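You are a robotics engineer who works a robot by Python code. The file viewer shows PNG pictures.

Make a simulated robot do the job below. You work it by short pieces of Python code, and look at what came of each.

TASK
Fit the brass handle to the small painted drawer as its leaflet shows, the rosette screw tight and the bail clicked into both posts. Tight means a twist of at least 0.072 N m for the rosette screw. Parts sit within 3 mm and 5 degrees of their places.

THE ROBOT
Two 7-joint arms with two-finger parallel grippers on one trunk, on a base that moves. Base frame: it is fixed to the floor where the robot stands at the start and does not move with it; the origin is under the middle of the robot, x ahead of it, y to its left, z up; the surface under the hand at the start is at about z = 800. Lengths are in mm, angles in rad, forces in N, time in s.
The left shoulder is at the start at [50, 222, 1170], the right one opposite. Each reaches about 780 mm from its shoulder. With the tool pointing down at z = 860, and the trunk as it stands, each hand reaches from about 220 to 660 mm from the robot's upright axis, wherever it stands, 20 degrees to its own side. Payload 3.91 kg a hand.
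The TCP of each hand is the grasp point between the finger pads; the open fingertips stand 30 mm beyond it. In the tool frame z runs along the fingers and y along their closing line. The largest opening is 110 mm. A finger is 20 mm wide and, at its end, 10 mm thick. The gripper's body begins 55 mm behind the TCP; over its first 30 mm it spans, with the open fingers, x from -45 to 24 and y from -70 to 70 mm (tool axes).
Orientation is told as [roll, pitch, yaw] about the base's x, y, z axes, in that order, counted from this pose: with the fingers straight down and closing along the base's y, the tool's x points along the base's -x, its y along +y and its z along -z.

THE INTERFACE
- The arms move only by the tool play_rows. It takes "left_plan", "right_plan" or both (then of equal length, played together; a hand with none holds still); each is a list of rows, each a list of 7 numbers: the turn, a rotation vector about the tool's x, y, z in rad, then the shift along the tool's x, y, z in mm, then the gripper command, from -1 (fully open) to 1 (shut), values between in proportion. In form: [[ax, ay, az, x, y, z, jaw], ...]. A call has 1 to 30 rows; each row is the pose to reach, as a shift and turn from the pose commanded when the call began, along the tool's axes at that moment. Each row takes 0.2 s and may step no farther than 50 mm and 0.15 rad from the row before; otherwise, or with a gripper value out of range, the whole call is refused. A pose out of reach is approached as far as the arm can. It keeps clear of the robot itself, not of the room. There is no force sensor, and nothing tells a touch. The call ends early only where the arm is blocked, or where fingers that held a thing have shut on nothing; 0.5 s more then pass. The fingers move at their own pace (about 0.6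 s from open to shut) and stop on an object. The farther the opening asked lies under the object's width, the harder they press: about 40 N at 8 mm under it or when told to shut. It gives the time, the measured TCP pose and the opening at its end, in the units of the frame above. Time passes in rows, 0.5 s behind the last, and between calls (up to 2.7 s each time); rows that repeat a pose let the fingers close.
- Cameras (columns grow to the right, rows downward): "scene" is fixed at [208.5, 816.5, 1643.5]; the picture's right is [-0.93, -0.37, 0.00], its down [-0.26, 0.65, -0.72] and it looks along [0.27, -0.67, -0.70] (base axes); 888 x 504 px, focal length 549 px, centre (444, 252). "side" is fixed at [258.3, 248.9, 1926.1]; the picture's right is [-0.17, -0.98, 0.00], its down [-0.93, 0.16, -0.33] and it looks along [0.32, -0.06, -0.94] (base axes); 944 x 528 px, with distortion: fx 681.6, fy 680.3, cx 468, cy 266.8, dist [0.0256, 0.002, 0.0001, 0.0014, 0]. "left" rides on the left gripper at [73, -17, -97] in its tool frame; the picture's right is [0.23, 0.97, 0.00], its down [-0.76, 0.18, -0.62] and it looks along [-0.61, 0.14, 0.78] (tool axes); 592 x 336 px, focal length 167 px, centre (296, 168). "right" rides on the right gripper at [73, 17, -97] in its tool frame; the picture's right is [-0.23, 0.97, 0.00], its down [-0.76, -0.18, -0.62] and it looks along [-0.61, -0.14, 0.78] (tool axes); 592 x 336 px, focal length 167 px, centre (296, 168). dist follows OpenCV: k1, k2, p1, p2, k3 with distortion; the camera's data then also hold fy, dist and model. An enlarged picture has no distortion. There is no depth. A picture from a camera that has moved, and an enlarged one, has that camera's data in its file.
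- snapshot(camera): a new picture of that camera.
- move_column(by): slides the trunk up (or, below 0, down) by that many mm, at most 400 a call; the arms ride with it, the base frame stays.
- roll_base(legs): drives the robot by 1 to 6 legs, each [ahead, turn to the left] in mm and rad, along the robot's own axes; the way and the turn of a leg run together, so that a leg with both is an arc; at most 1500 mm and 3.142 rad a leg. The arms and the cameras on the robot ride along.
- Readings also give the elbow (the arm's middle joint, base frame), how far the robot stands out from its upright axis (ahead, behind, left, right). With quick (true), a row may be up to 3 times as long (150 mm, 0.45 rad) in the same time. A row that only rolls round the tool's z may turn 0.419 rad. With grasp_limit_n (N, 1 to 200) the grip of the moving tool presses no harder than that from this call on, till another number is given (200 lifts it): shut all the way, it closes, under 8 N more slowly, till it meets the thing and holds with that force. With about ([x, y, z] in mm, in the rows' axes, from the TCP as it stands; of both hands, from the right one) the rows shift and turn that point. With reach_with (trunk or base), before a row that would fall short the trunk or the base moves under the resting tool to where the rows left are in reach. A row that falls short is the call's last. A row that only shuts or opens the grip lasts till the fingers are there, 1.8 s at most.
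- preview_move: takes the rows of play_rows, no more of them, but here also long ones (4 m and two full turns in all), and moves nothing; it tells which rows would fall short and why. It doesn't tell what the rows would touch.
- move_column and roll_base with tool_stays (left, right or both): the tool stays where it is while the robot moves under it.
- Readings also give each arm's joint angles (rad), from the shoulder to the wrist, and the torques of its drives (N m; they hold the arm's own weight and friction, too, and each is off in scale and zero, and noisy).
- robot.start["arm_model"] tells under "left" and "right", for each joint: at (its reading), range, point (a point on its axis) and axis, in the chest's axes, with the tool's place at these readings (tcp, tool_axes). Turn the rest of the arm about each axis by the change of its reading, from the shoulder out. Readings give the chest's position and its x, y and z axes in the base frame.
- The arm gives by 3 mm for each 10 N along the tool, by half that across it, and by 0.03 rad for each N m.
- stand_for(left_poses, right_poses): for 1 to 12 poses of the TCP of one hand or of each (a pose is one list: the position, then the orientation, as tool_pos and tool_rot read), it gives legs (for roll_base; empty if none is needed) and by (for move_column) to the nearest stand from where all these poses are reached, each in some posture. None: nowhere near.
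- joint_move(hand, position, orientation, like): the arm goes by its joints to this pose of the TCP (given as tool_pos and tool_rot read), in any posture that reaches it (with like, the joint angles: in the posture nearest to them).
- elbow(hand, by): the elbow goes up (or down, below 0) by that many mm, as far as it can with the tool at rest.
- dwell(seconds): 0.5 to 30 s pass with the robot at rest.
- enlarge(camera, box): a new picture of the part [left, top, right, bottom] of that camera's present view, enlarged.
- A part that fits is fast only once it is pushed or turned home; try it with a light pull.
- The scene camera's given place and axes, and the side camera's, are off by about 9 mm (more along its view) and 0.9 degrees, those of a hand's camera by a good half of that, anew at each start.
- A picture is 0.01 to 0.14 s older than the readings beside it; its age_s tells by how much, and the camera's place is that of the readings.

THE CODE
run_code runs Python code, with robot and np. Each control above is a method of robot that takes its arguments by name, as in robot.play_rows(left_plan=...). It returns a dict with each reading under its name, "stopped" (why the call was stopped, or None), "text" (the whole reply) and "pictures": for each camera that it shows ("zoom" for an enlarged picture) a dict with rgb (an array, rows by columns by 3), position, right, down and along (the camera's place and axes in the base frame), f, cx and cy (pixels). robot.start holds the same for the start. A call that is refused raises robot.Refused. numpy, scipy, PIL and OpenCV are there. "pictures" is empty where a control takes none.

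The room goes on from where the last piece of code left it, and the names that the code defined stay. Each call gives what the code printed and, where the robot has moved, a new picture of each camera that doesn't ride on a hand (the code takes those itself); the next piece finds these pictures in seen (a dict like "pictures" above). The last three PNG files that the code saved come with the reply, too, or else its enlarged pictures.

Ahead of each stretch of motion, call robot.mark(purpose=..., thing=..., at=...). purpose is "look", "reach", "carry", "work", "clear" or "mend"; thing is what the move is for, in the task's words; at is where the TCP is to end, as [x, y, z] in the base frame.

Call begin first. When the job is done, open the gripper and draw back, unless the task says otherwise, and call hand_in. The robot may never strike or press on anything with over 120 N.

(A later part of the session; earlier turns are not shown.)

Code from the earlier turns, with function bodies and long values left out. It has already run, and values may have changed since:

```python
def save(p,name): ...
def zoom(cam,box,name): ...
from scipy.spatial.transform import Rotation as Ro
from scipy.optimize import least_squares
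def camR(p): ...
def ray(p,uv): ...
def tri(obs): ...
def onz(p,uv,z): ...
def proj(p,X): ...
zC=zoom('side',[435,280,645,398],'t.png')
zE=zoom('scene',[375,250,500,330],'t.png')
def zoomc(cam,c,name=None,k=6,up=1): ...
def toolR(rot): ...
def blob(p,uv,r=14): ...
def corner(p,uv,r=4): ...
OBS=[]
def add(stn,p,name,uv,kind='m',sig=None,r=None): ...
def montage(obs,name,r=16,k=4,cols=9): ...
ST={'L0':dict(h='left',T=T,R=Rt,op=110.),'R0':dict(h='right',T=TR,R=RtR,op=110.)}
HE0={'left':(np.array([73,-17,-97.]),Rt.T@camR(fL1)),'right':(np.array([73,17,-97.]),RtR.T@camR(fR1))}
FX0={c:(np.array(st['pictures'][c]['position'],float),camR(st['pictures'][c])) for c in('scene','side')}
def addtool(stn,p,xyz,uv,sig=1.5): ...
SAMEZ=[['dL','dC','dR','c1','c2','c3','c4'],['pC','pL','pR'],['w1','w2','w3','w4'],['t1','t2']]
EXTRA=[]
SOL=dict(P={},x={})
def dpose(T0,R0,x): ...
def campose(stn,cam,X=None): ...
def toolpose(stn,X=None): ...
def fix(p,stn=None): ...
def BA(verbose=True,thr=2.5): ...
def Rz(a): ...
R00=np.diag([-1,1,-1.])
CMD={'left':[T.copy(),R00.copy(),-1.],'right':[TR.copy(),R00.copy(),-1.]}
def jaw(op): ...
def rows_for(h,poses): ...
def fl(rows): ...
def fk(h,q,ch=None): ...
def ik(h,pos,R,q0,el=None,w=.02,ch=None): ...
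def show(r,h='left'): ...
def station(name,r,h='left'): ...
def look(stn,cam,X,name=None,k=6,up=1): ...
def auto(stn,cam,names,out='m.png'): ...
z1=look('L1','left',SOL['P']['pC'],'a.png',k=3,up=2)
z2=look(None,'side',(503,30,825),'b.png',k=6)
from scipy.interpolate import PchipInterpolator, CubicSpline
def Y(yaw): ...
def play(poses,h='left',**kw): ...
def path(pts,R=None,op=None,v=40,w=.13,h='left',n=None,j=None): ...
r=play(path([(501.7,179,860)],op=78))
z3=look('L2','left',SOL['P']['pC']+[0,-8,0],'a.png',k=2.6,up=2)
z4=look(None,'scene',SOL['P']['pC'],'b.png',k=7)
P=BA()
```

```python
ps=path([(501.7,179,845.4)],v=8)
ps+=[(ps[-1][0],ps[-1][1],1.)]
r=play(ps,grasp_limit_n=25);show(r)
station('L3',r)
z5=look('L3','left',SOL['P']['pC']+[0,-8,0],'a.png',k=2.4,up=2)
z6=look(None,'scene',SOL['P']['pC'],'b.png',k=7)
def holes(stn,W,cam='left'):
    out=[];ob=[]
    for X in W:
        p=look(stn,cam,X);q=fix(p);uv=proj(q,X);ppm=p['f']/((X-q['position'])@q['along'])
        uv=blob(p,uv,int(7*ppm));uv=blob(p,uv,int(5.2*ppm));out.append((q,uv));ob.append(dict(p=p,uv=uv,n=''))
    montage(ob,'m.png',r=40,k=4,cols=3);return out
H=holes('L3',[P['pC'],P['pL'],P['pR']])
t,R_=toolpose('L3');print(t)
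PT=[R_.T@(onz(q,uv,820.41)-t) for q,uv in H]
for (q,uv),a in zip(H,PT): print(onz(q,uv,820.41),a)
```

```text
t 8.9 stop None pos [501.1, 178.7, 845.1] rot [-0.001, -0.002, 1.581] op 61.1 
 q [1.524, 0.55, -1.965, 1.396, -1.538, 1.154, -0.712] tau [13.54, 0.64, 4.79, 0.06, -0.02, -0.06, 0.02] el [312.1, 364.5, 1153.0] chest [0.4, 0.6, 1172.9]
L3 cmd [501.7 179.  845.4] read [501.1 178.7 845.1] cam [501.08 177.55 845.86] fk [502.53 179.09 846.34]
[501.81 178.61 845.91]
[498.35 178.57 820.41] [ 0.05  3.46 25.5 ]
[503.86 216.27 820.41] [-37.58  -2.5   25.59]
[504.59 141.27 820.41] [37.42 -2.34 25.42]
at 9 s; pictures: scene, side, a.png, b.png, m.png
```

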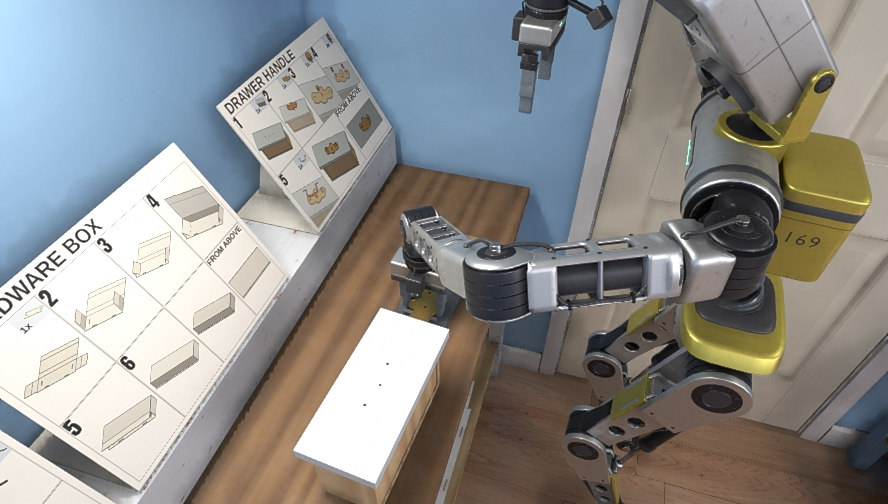

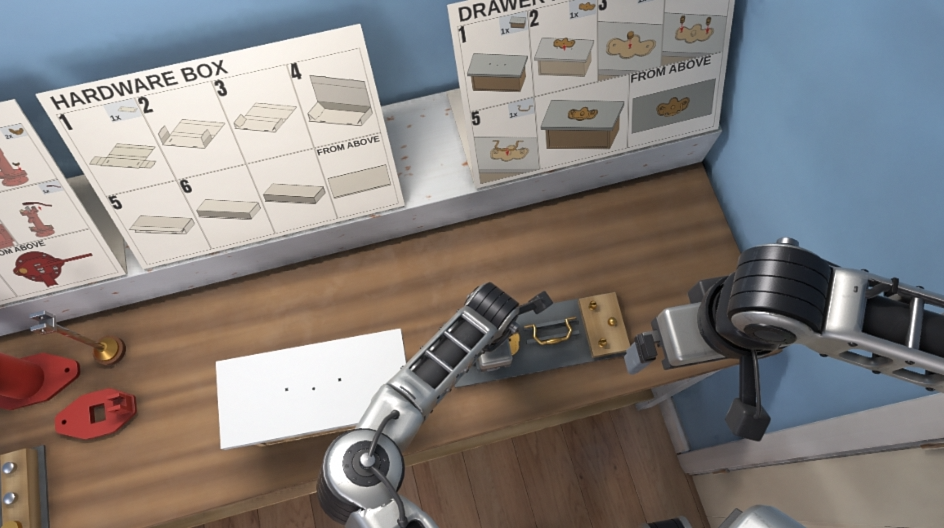

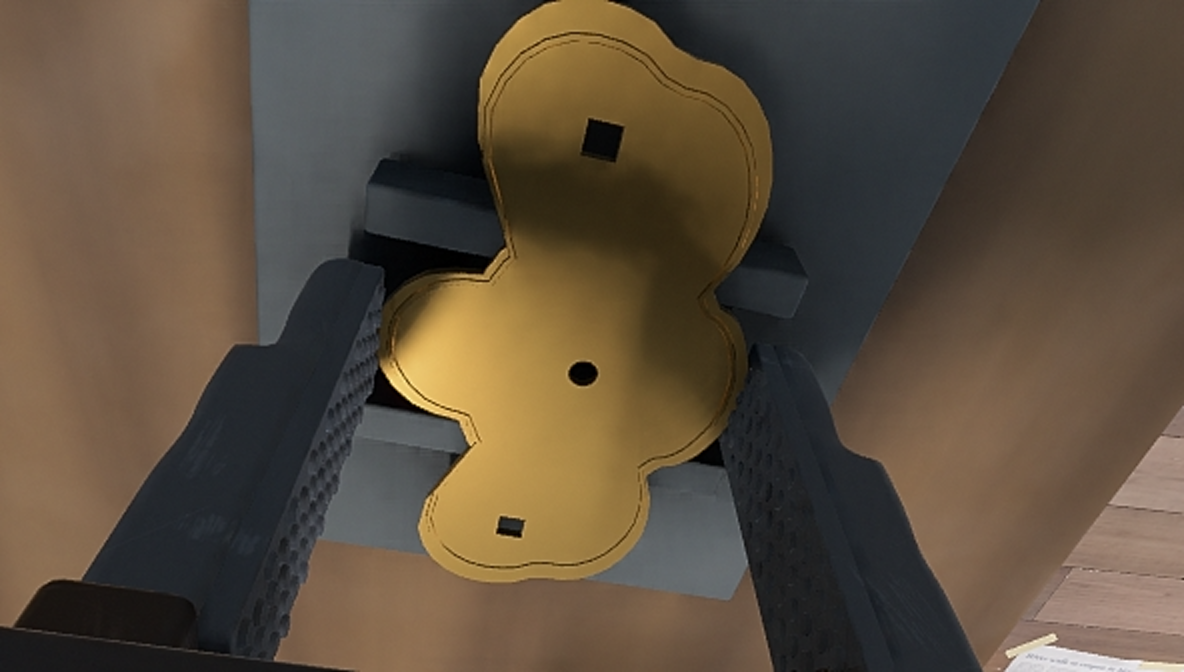

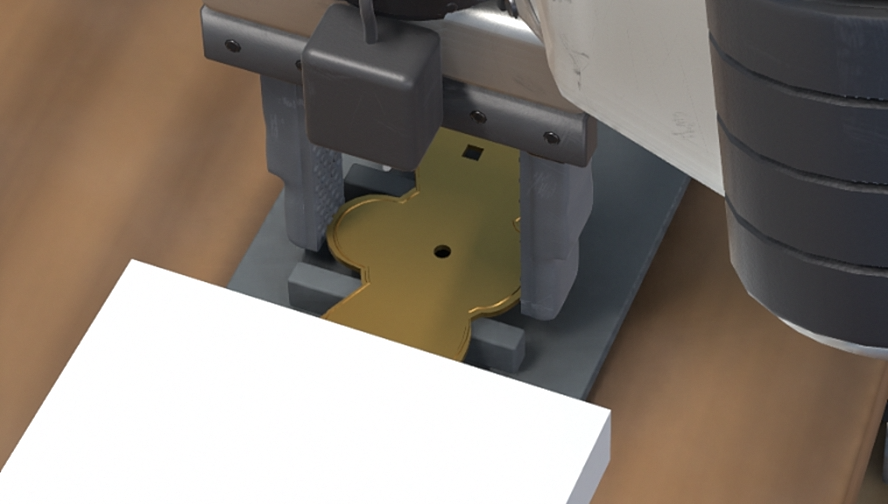

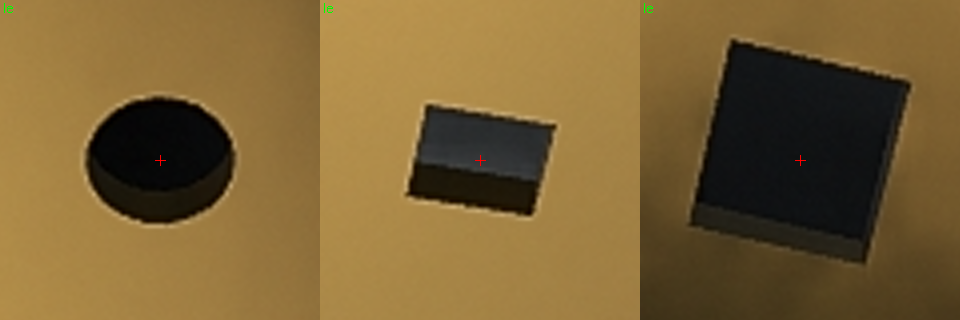

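```python
for n,(q,uv) in zip(['pC','pL','pR'],H): add('L3',q,n,uv,sig=1.)
P=BA();t,R_=toolpose('L3');PT=[R_.T@(P[n]-t) for n in['pC','pL','pR']];print(t,PT)
dyaw=np.arctan2(*(P['dL']-P['dR'])[[1,0]]);print('drawer',dyaw,'plate in tool',np.arctan2(PT[2][1]-PT[1][1],75.4))
H3=H
yaw=dyaw+np.arctan2(PT[2][1]-PT[1][1],75.4)
tg=P['dC']+[0,0,2.8]-Y(yaw)@PT[0];print(tg,yaw)
robot.mark(purpose='carry',thing='the brass rosette plate',at=[float(v) for v in tg])
r=play(path([(501.7,179,880),(498,195,975),(484,280,1018),(465,400,1015),(tg[0],tg[1],990)],R=Y(yaw),v=38));show(r)
station('L4',r)
t,R_=toolpose('L4')
z7=look('L4','left',t+R_@[0,0,26],'a.png',k=1.6,up=2)
z8=look(None,'scene',P['dC'],'b.png',k=6)
H=holes('L4',[t+R_@a for a in PT])
for (q,uv),(q3,uv3) in zip(H,H3): print(uv-[q['cx'],q['cy']]-(uv3-[q3['cx'],q3['cy']]))
```

```text
rms 0.5421132258781372
[502.01 178.62 846.24] [array([-0.38,  3.56, 26.1 ]), array([-38.19,  -2.42,  26.19]), array([37.29, -2.32, 25.98])]
drawer 1.5739474123019095 plate in tool 0.0014521777875328415
[460.11 440.84 977.94] 1.5753995900894424
t 12.6 stop None pos [460.2, 442.0, 990.2] rot [0.001, 0.0, 1.572] op 61.1 
 q [1.857, 1.185, -1.929, 1.452, -1.454, 1.494, -1.326] tau [9.74, -1.76, 5.42, -0.19, -0.1, -0.08, 0.05] el [178.5, 490.5, 1199.9] chest [-0.3, -0.9, 1168.9]
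L4 cmd [460.11 440.84 990.  ] read [460.2 442.  990.2] cam [459.24 440.47 991.52] fk [459.18 440.2  988.55]
[-0.07  0.  ]
[-1.48  6.89]
[-0.5  -1.94]
at 13 s; pictures: scene, side, a.png, b.png, m.png
```

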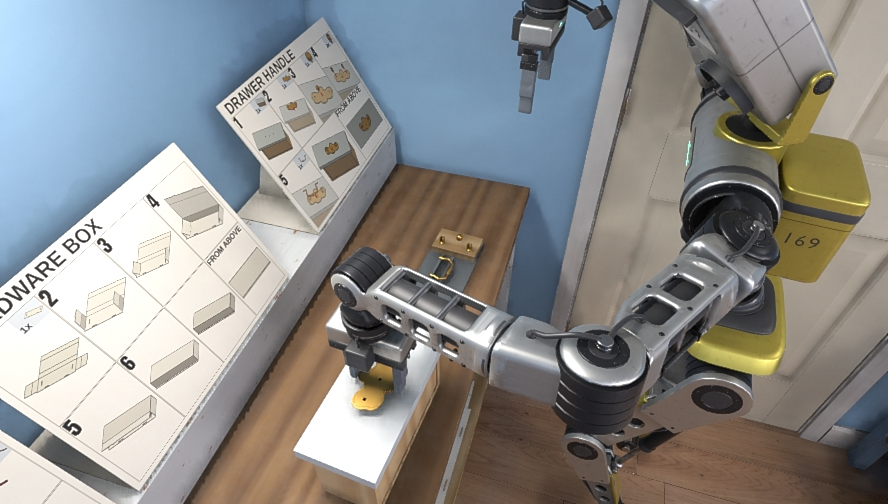

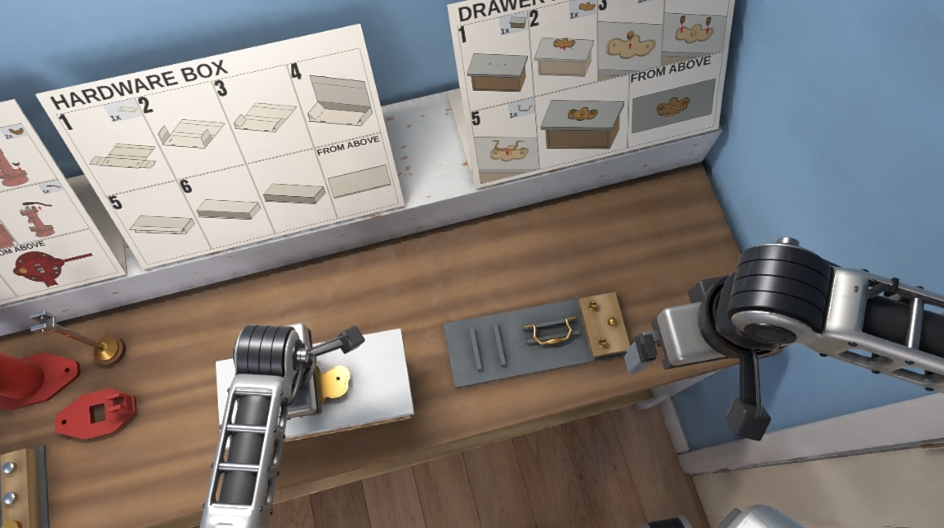

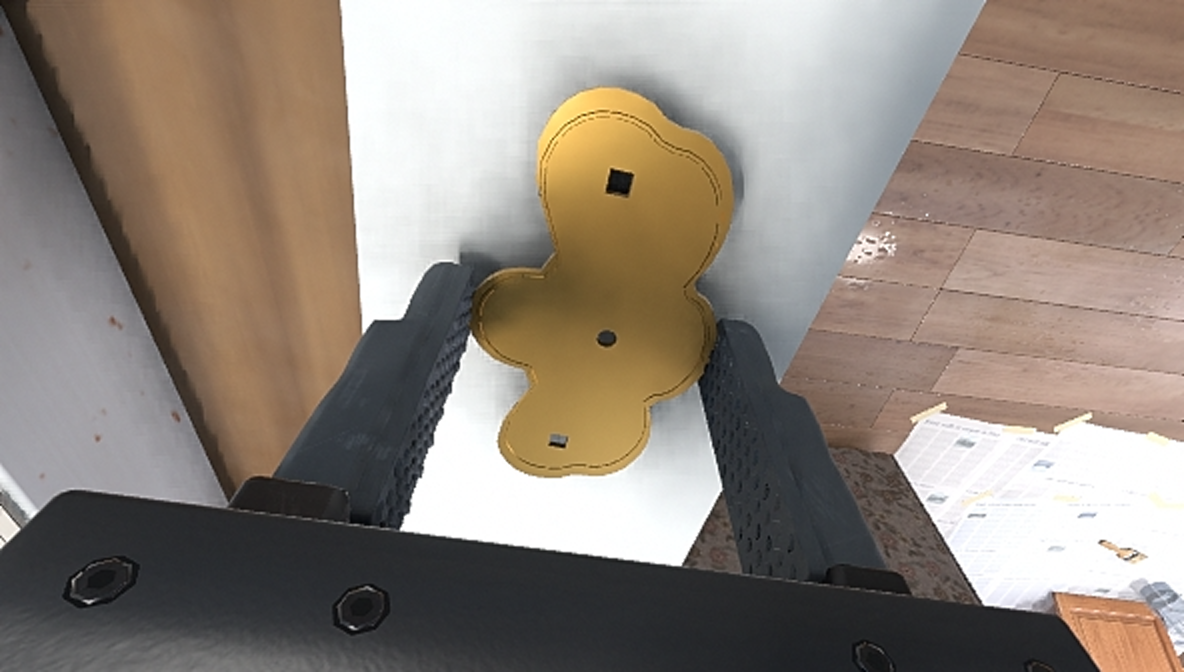

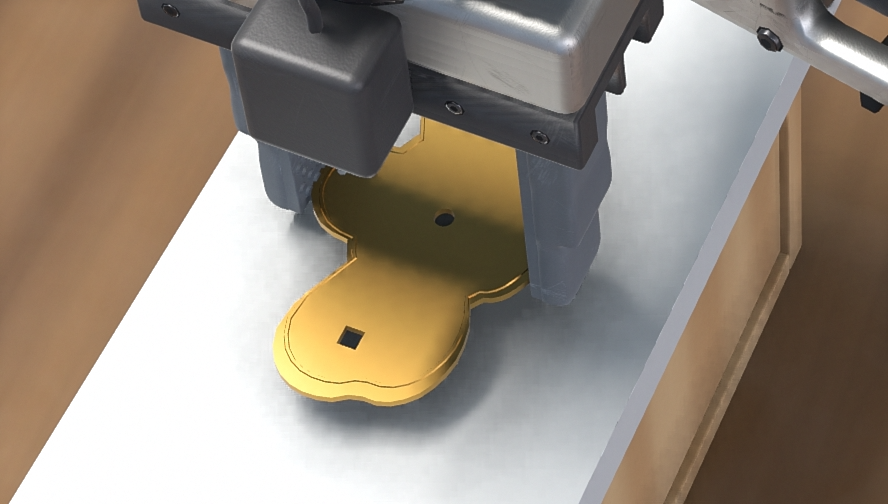

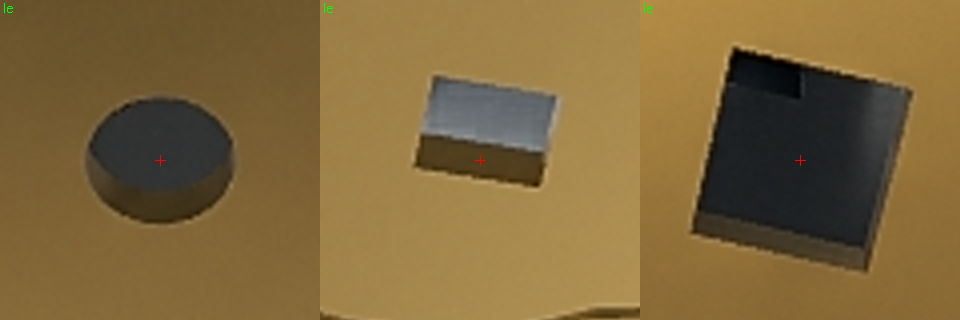

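```python
def BA(verbose=True,thr=2.5,free=None):
    names=sorted({o['n'] for o in OBS}-{'tool','line'});blocks=['scene','side','left','right']+list(ST)
    for n in names:
        if n not in SOL['P']: SOL['P'][n]=tri([(fix(o['p'],o['st']),o['uv']) for o in OBS if o['n']==n])[0]
    x0=np.concatenate([SOL['x'].get(b,np.zeros(6)) for b in blocks]+[SOL['P'][n] for n in names])
    def un(x): return {b:x[6*i:6*i+6] for i,b in enumerate(blocks)},{n:x[6*len(blocks)+3*i:][:3] for i,n in enumerate(names)}
    def res(x):
        X,P=un(x);out=[];cp={};tp={s_:toolpose(s_,X) for s_ in ST}
        for o in OBS:
            k=(o['st'] if o['p']['cam'] in HE0 else None,o['p']['cam']);p=o['p']
            if k not in cp: cp[k]=campose(*k,X)
            t,r=cp[k]
            if o['n']=='line':
                a=r.T@(P[o['ab'][0]]-t);b=r.T@(P[o['ab'][1]]-t);l=(a[1]*b[2]-a[2]*b[1],a[2]*b[0]-a[0]*b[2],a[0]*b[1]-a[1]*b[0])
                out.append([(l[0]*(o['uv'][0]-p['cx'])+l[1]*(o['uv'][1]-p['cy'])+l[2]*p['f'])/np.hypot(l[0],l[1])/o['s'],0]);continue
            if o['n']=='tool': a,b=tp[o['st']];W=a+b@o['xyz']
            else:
                W=P[o['n']]+o.get('off',0)
                if 'via' in o: a,b=tp[o['via']];W=b.T@(W-a);a,b=tp[o['st']];W=a+b@W
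            c=r.T@(W-t);out.append((np.array([p['cx'],p['cy']])+p['f']*c[:2]/c[2]-o['uv'])/o['s'])
        for b in blocks:
            out.append(X[b]/(np.r_[[9]*3,[16]*3] if b in FX0 else np.r_[[5]*3,[9]*3] if b in HE0 else np.r_[[ST[b].get('sp',.7)]*3,[1.5]*3]))
        for g in SAMEZ:
            z=np.array([P[n][2] for n in g if n in P]);out.append((z-z.mean())/.05)
        for f in EXTRA: out.append(np.atleast_1d(f(P)))
        return np.concatenate(out)
    s=least_squares(res,x0,loss='soft_l1',f_scale=2.,max_nfev=12,ftol=1e-5);X,P=un(s.x);SOL['x']=X;SOL['P'].update(P)
    e=s.fun[:2*len(OBS)].reshape(-1,2)
    if verbose:
        print('rms',np.sqrt((e**2).mean()))
        for o,r_ in zip(OBS,e):
            if np.abs(r_).max()>thr: print(' out',o['st'],o['p']['cam'],o['n'],r_*o['s'])
    return P
from scipy.ndimage import map_coordinates, gaussian_filter1d
def edge(stn,ab,ys,cam='left',rng=14):
    A,B=SOL['P'][ab[0]],SOL['P'][ab[1]];ob=[]
    for y in ys:
        X=A+(B-A)*(y-A[1])/(B[1]-A[1]);p=look(stn,cam,X);q=fix(p);uv=proj(q,X);d=proj(q,X+(B-A)*.01)-uv;d/=np.linalg.norm(d);n=np.array([-d[1],d[0]])
        if not(15<uv[0]<577 and 15<uv[1]<321): continue
        g=p['rgb'].astype(float)[...,2];s_=np.arange(-rng,rng+.01,.1)
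        pr=np.mean([map_coordinates(g,((uv-.5+k*d)[None]+s_[:,None]*n).T[::-1],order=1) for k in range(-12,13)],0)
        gr=np.abs(gaussian_filter1d(pr,8,order=1));o=dict(st=stn,p=p,n='line',ab=ab,uv=uv+n*s_[gr.argmax()],s=1.);OBS.append(o);ob.append(o)
    return ob
n0=len(OBS)
edge('L4',('c2','c1'),[385,410,435]);edge('L4',('c3','c4'),[385,410,440,540])
t,R_=toolpose('L4')
z9=look(None,'side',t+R_@PT[2])
for p,n,uv in[(z8,'pC',(444,218)),(z8,'pL',(351,338)),(z9,'pR',proj(fix(z9),t+R_@PT[2]))]:
    add('L4',p,n,uv,'h',r=19,sig=1.);OBS[-1]['via']='L3'
q,uv=H[2];add('L4',q,'dR',uv+np.array([1,-60])/4,sig=1.5);OBS[-1]['off']=np.array([-2.25,2.25,0])
montage(OBS[n0:],'m.png',r=24,k=4,cols=6)
P=BA()
for n in ['dC','dL','dR','pC','r1']: print(n,P[n])
t,R_=toolpose('L3');PT=[R_.T@(P[n]-t) for n in['pC','pL','pR']];print(PT)
t,R_=toolpose('L4');print(t,t-CMD['left'][0])
for a,n in zip(PT,['dC','dL','dR']): print(n,t+R_@a-P[n])
```

```text
rms 0.5447648773414112
dC [456.77 441.45 948.33]
dL [462.63 479.25 948.33]
dR [462.89 403.72 948.33]
pC [498.38 179.05 819.88]
r1 [536.23 155.85 817.06]
[array([-0.49,  3.61, 26.29]), array([-38.29,  -2.39,  26.36]), array([37.24, -2.27, 26.17])]
[459.41 440.58 989.99] [-0.7  -0.25 -0.01]
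dC [-0.98 -0.38 15.37]
dL [-0.95 -0.36 15.32]
dR [-1.12 -0.35 15.48]
at 13 s; pictures: m.png
```

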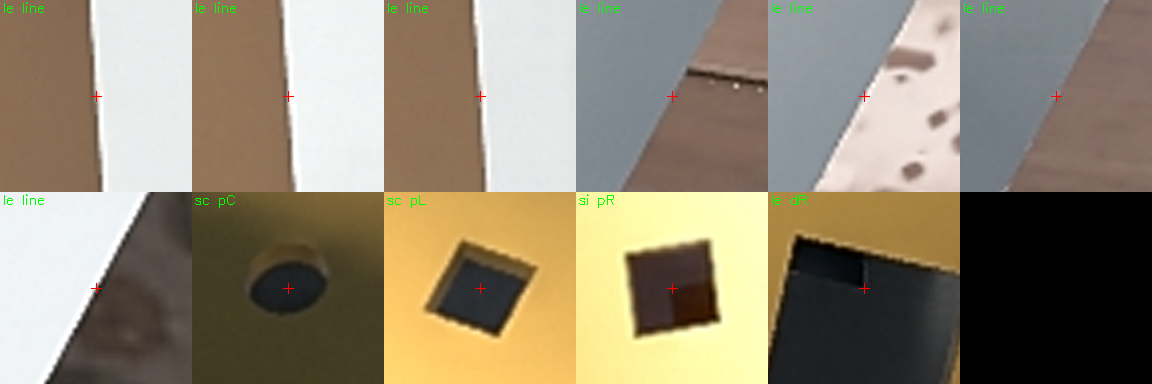

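```python
c=CMD['left'][0]
r=play(path([c+[1.0,.37,-11.2]],v=5));show(r)
station('L5',r);t,R_=toolpose('L5')
n0=len(OBS)
edge('L5',('c2','c1'),[385,410,435]);edge('L5',('c3','c4'),[385,410,440,520])
for cam,n,a in[('scene','pC',PT[0]),('scene','pL',PT[1]),('side','pR',PT[2])]:
    p=look(None,cam,t+R_@a);add('L5',p,n,proj(fix(p),t+R_@a),'h',r=19,sig=1.);OBS[-1]['via']='L3'
montage(OBS[n0:],'a.png',r=24,k=4,cols=6)
H=holes('L5',[t+R_@a for a in PT])
P=BA()
t,R_=toolpose('L3');PT=[R_.T@(P[n]-t) for n in['pC','pL','pR']]
t,R_=toolpose('L5');print(t,t-CMD['left'][0],P['dC'])
for a,n in zip(PT,['dC','dL','dR']): print(n,t+R_@a-P[n])
```

```text
t 13.7 stop None pos [460.9, 439.5, 979.5] rot [0.001, -0.002, 1.572] op 61.1 
 q [1.833, 1.182, -1.934, 1.449, -1.459, 1.466, -1.325] tau [9.54, -2.09, 5.25, -0.65, 0.03, 0.05, -0.03] el [177.8, 490.4, 1196.9] chest [-0.3, -0.9, 1169.0]
L5 cmd [461.11 441.21 978.8 ] read [460.9 439.5 979.5] cam [461.07 439.87 979.74] fk [460.   440.23 977.59]
rms 0.5460154528597071
[460.67 439.82 979.06] [-0.44 -1.39  0.26] [456.71 441.55 948.03]
dC [ 0.31 -1.2   4.68]
dL [ 0.35 -1.19  4.67]
dR [ 0.2  -1.18  4.76]
at 14 s; pictures: scene, side, a.png, m.png
```

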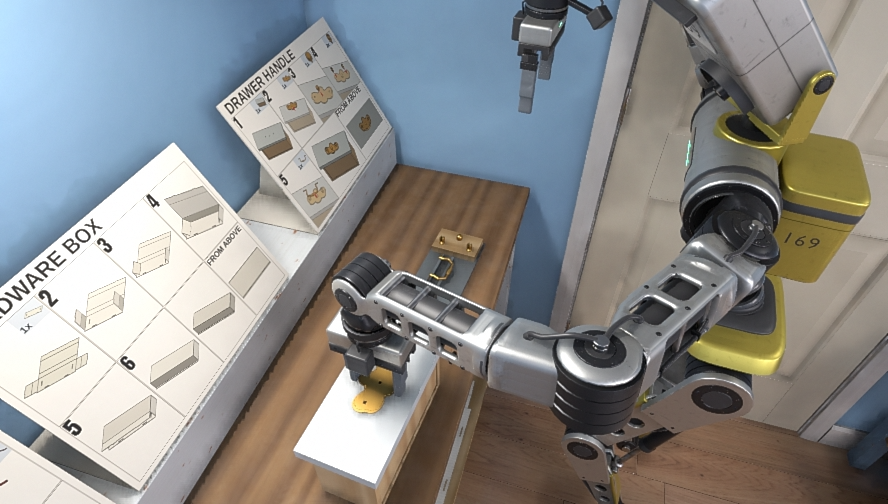

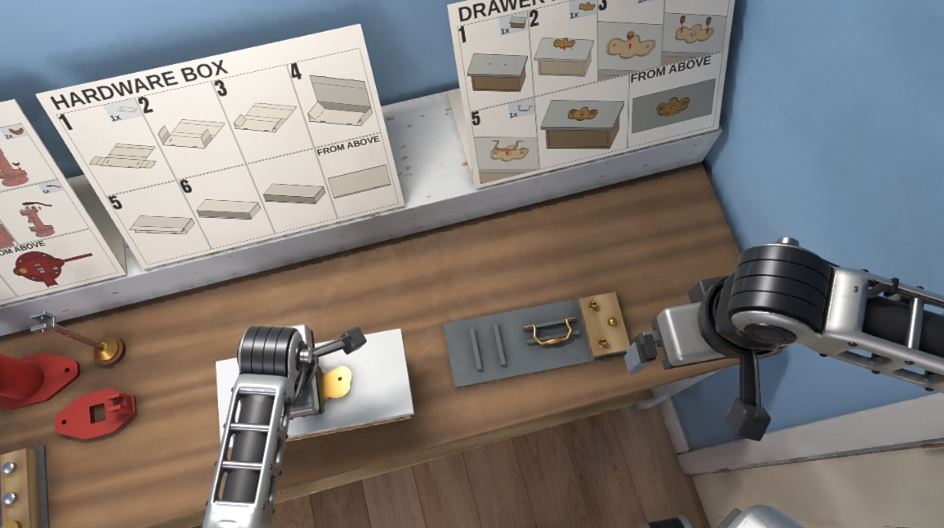

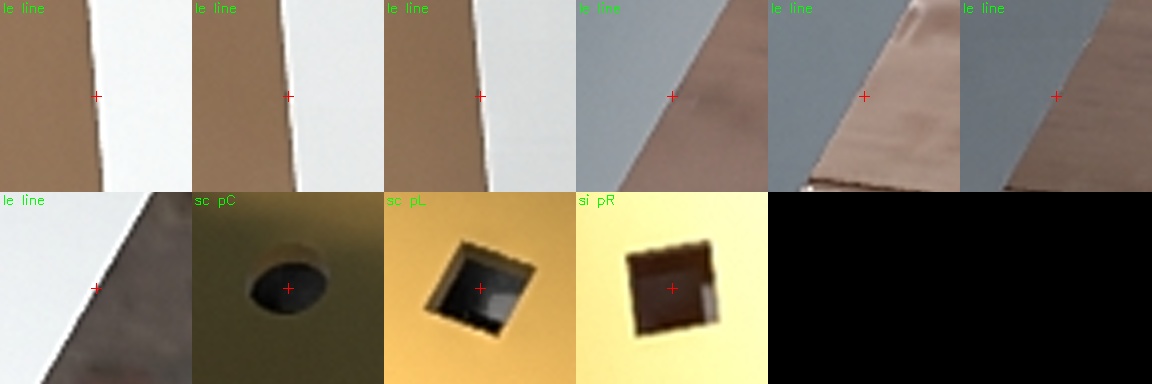

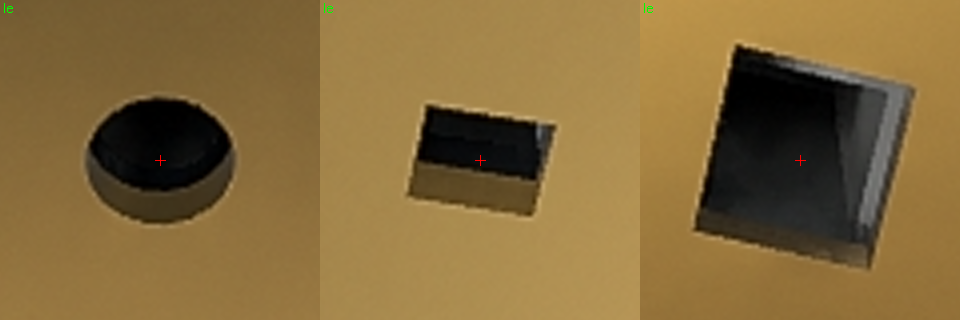

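```python
q,uv=H[2];print('corner',onz(fix(q),uv+[22,-16.75],P['dR'][2])-P['dR'])
c=CMD['left'][0]
r=play(path([c+[-.2,1.2,-.6]],v=5));show(r)
def platecheck(stn):
    global P,PT,H
    station(stn,r);t,R_=toolpose(stn)
    n0=len(OBS)
    edge(stn,('c2','c1'),[385,435]);edge(stn,('c3','c4'),[385,440,520])
    for cam,n,a in[('scene','pC',PT[0]),('scene','pL',PT[1]),('side','pR',PT[2])]:
        p=look(None,cam,t+R_@a);add(stn,p,n,proj(fix(p),t+R_@a),'h',r=19,sig=1.);OBS[-1]['via']='L3'
    montage(OBS[n0:],'a.png',r=24,k=4,cols=4)
    H=holes(stn,[t+R_@a for a in PT])
    P=BA()
    t,R_=toolpose('L3');PT=[R_.T@(P[n]-t) for n in['pC','pL','pR']]
    t,R_=toolpose(stn);print(t,t-CMD['left'][0],P['dC'])
    for a,n in zip(PT,['dC','dL','dR']): print(n,t+R_@a-P[n])
platecheck('L6')
```

```text
corner [-2.16 -2.23  0.  ]
t 14.1 stop None pos [461.3, 440.3, 978.5] rot [0.001, 0.0, 1.572] op 61.1 
 q [1.833, 1.182, -1.932, 1.447, -1.457, 1.466, -1.326] tau [8.48, -1.95, 4.69, -0.68, -0.11, 0.02, -0.06] el [178.9, 491.3, 1198.1] chest [-0.3, -1.1, 1169.0]
L6 cmd [460.91 442.41 978.2 ] read [461.3 440.3 978.5] cam [460.52 440.83 979.54] fk [460.46 440.04 978.25]
rms 0.5384316082246157
[460.51 440.38 978.95] [-0.4  -2.03  0.75] [456.78 441.55 947.88]
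dC [ 0.09 -0.66  4.69]
dL [ 0.13 -0.67  4.63]
dR [-0.02 -0.66  4.83]
at 14 s; pictures: scene, side, a.png, m.png
```

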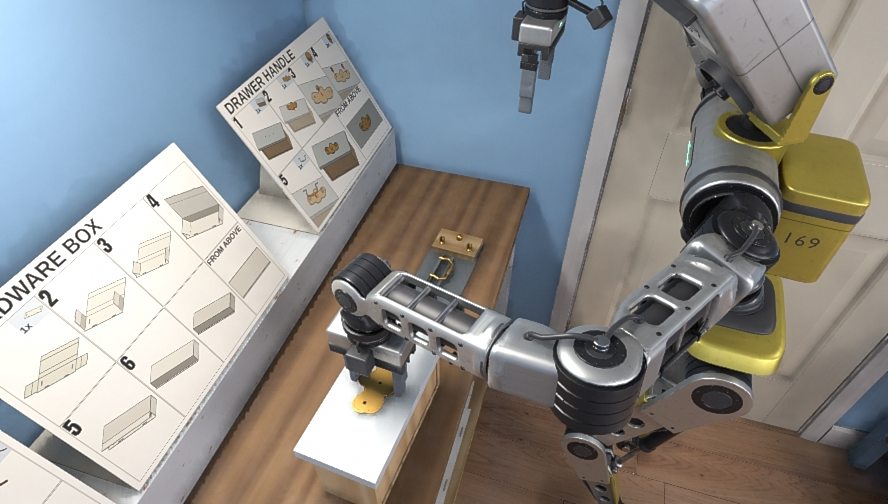

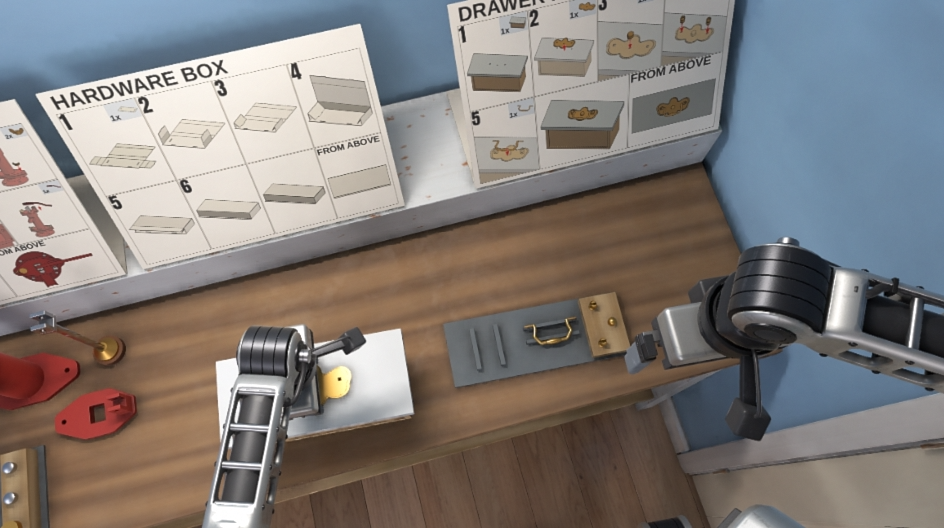

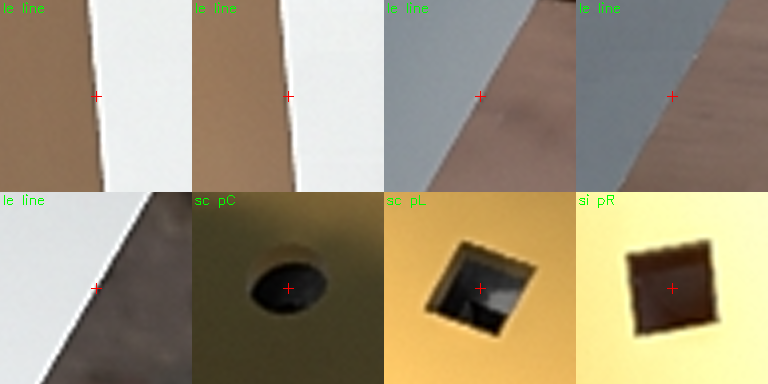

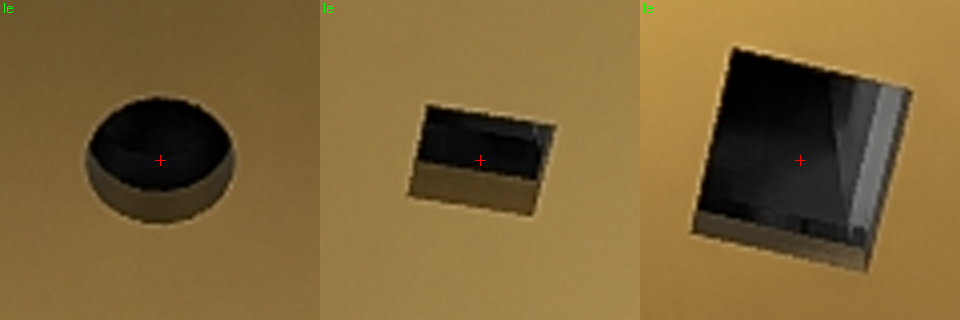

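```python
c=CMD['left'][0]
r=play(path([c+[0,.55,.45]],v=5));show(r)
platecheck('L7')
```

```text
t 14.5 stop None pos [460.2, 443.4, 979.0] rot [0.001, 0.0, 1.571] op 61.1 
 q [1.833, 1.182, -1.932, 1.443, -1.457, 1.466, -1.332] tau [9.8, -1.34, 5.09, -0.57, -0.17, -0.11, 0.05] el [180.3, 489.5, 1195.6] chest [-0.4, -0.9, 1168.9]
L7 cmd [460.91 442.96 978.65] read [460.2 443.4 979. ] cam [460.77 442.48 980.23] fk [460.67 441.42 978.29]
rms 0.5331202759361622
[460.68 441.63 978.99] [-0.23 -1.33  0.34] [456.75 441.68 947.84]
dC [0.29 0.5  4.73]
dL [0.4  0.46 4.71]
dR [0.14 0.47 4.87]
at 15 s; pictures: scene, side, a.png, m.png
```

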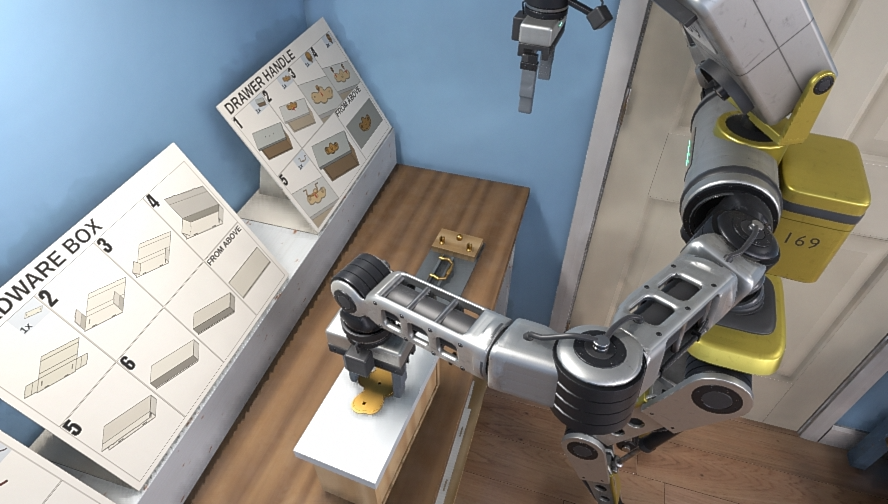

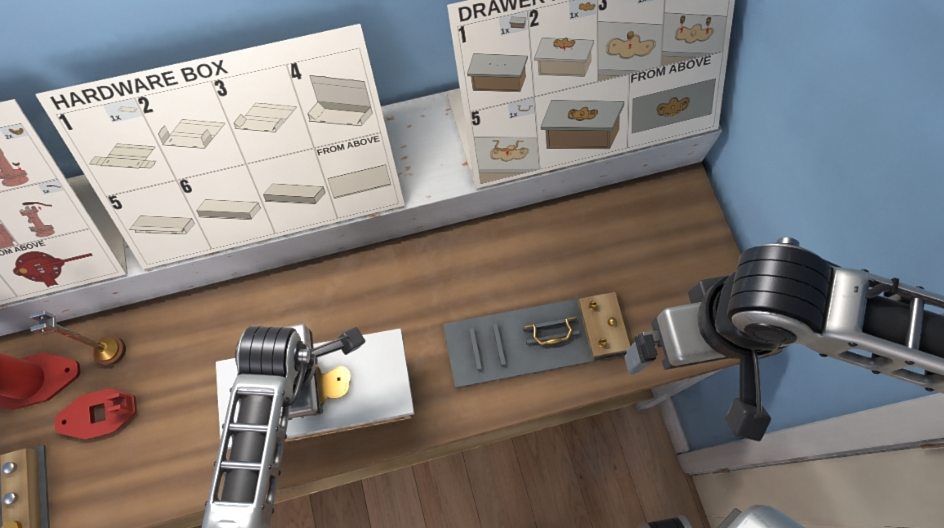

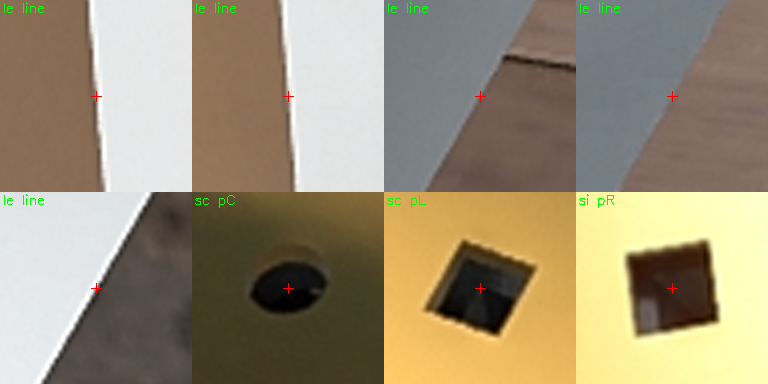

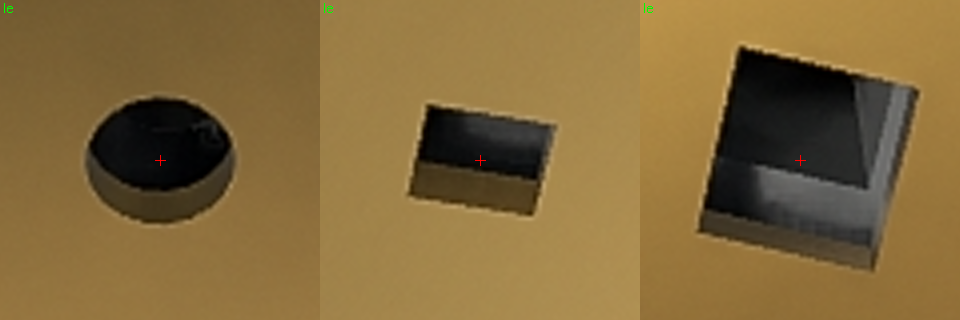

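```python
c=CMD['left'][0]
r=play(path([c+[-.2,-.4,0]],v=5));show(r)
platecheck('L8')
t,R_=toolpose('L8');err=np.array([(t+R_@a-P[n])[:2] for a,n in zip(PT,['dC','dL','dR'])])
if np.abs(err).max()<.42:
    c,Rc,_=CMD['left']
    robot.mark(purpose='clear',thing='the brass rosette plate',at=[float(v) for v in c])
    r=play([(c,Rc,jaw(61)),(c,Rc,jaw(65)),(c,Rc,jaw(72))]);show(r)
    station('L9',r);H=holes('L9',[P[n]+[0,0,2.8] for n in['dC','dL','dR']])
```

```text
t 14.8 stop None pos [460.3, 443.6, 979.0] rot [0.001, 0.0, 1.572] op 61.1 
 q [1.833, 1.182, -1.932, 1.443, -1.459, 1.466, -1.332] tau [10.09, -1.87, 5.17, -0.62, -0.06, -0.01, 0.05] el [178.1, 492.1, 1197.0] chest [-0.3, -0.9, 1168.9]
L8 cmd [460.71 442.56 978.65] read [460.3 443.6 979. ] cam [460.86 442.71 980.25] fk [460.86 441.79 978.29]
rms 0.5265335809494514
[460.8  441.98 978.98] [ 0.09 -0.58  0.33] [456.73 441.79 947.8 ]
dC [0.43 0.77 4.72]
dL [0.52 0.73 4.75]
dR [0.32 0.73 4.84]
at 15 s; pictures: scene, side, a.png, m.png
```

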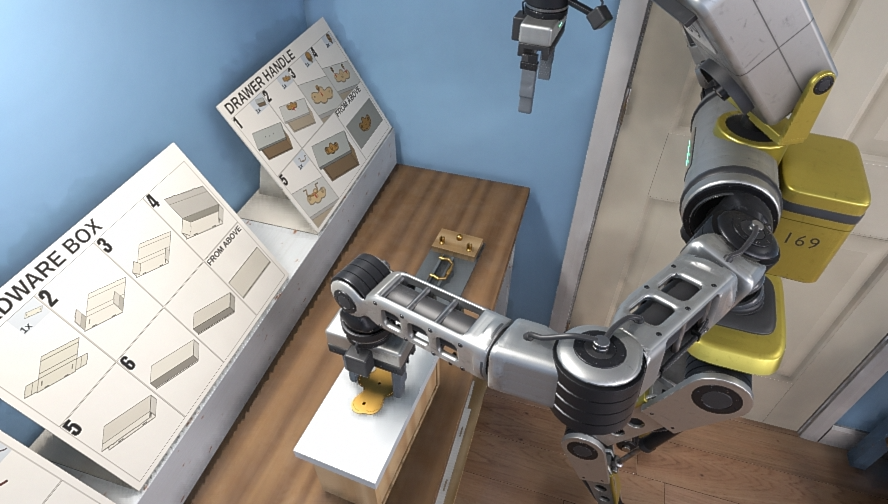

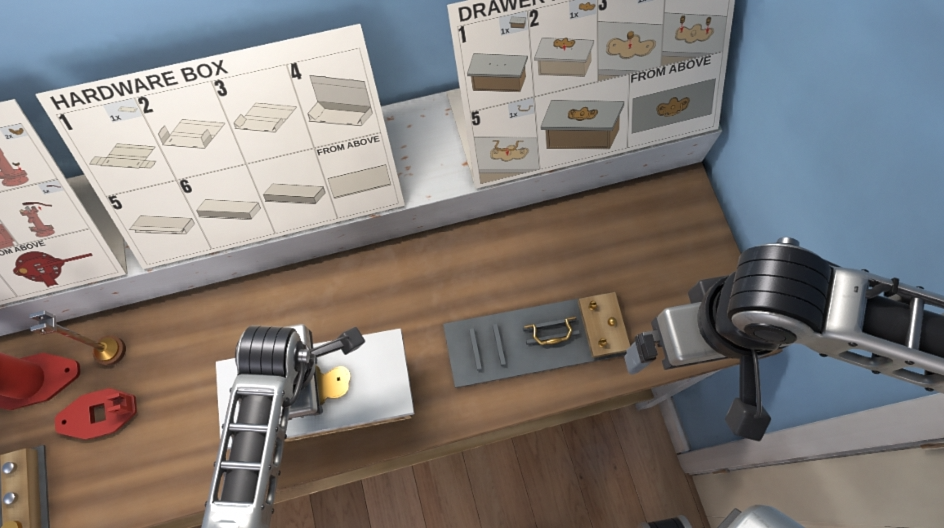

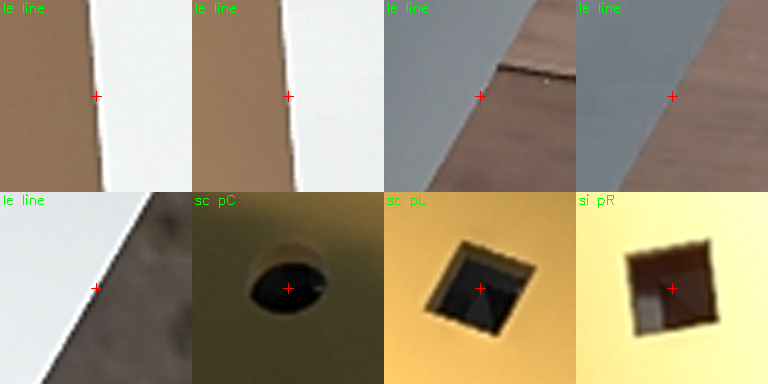

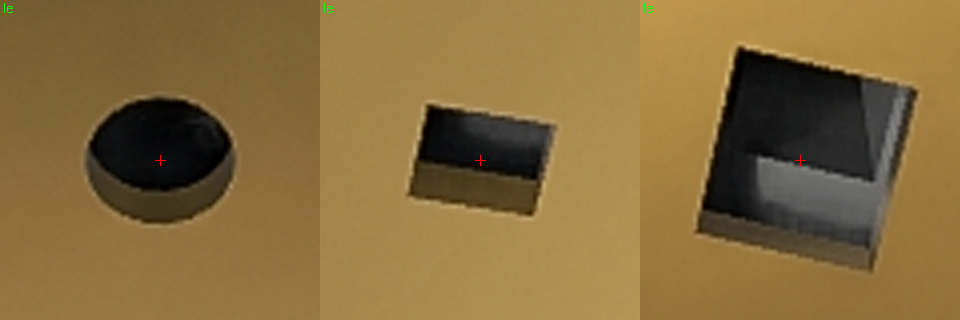

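```python
ps=path([(460.25,440.95,978.6)],v=5)
r=play(ps+ps[-1:]*2);show(r)
platecheck('L9')
t,R_=toolpose('L9');err=np.array([(t+R_@a-P[n])[:2] for a,n in zip(PT,['dC','dL','dR'])])
```

```text
t 15.5 stop None pos [460.8, 441.4, 978.6] rot [0.001, 0.0, 1.572] op 61.1 
 q [1.833, 1.183, -1.932, 1.449, -1.459, 1.466, -1.326] tau [9.7, -1.86, 5.09, -0.4, 0.06, 0.04, 0.02] el [177.4, 491.3, 1198.1] chest [-0.3, -0.9, 1168.9]
L9 cmd [460.25 440.95 978.6 ] read [460.8 441.4 978.6] cam [460.92 441.35 979.48] fk [460.19 440.36 978.03]
rms 0.5183372143461838
[460.38 440.79 978.87] [ 0.13 -0.16  0.27] [456.76 441.82 947.73]
dC [-0.02 -0.42  4.67]
dL [ 0.06 -0.48  4.71]
dR [-0.12 -0.47  4.77]
at 16 s; pictures: scene, side, a.png, m.png
```

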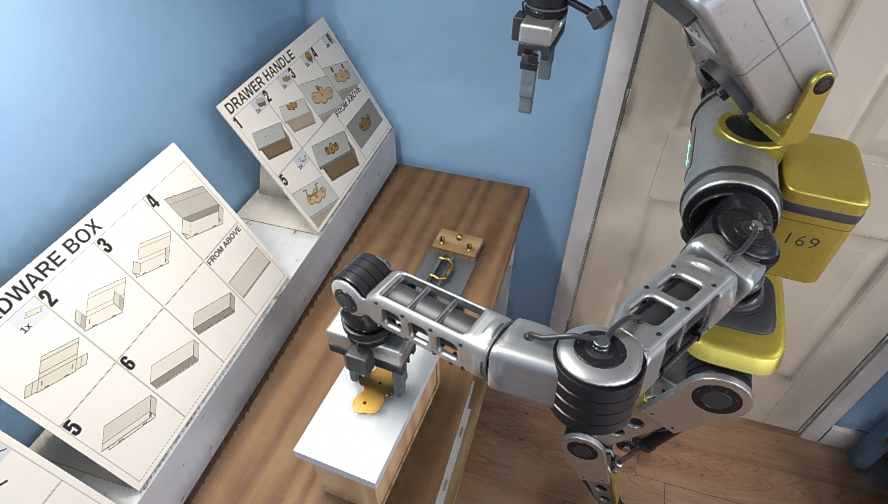

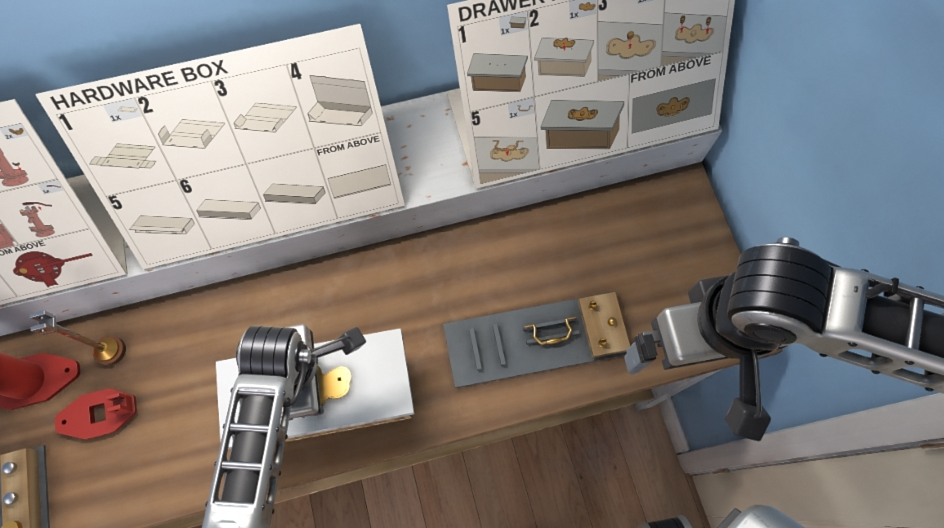

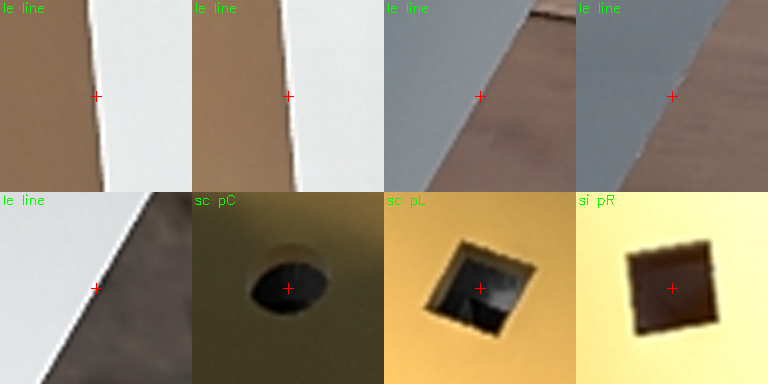

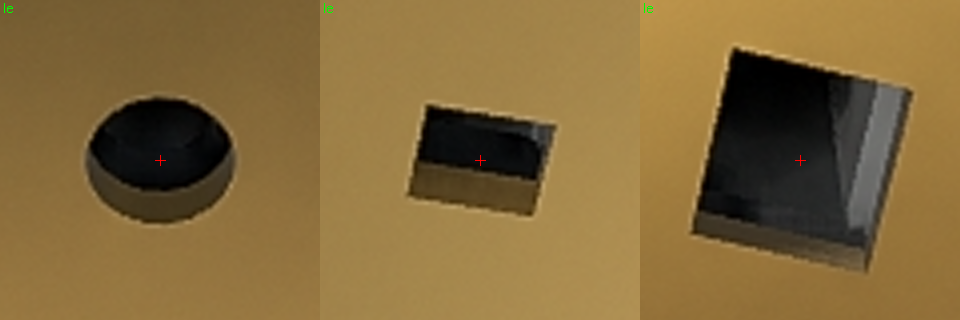

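```python
c,Rc,_=CMD['left'];c=c+[0,.35,0]
robot.mark(purpose='clear',thing='the brass rosette plate',at=[460,435,1020])
ps=[(c,Rc,1.),(c,Rc,jaw(61)),(c,Rc,jaw(66)),(c+[0,0,2],Rc,jaw(74)),(c+[0,0,14],Rc,jaw(74)),(c+[0,-2,30],Rc,jaw(74)),(c+[0,-8,42],Rc,jaw(74))]
r=play(ps);show(r)
station('L10',r)
n0=len(OBS)
edge('L10',('c2','c1'),[385,435]);edge('L10',('c3','c4'),[385,440,560])
for n in 'CLR':
    SOL['P']['q'+n]=P['d'+n]+[0,0,2.8]
auto('L10','left',['qC','qL','qR'],None);auto(None,'scene',['qC','qL'],None);auto(None,'side',['qR'],None)
montage(OBS[n0:],'a.png',r=24,k=4,cols=6)
z=look('L10','left',P['dC']+[0,20,0],'b.png',k=1.8,up=2)
```

```text
t 17.6 stop None pos [459.5, 431.9, 1022.4] rot [0.001, 0.0, 1.572] op 74.5 
 q [1.902, 1.178, -1.885, 1.468, -1.447, 1.576, -1.3] tau [10.04, -2.54, 5.3, -0.49, 0.01, 0.08, 0.01] el [179.0, 490.5, 1210.3] chest [-0.2, -0.9, 1168.9]
L10 cmd [ 460.25  433.3  1020.6 ] read [ 459.5  431.9 1022.4] cam [ 458.49  432.56 1022.16] fk [ 459.24  431.28 1020.15]
at 18 s; pictures: scene, side, a.png, b.png
```

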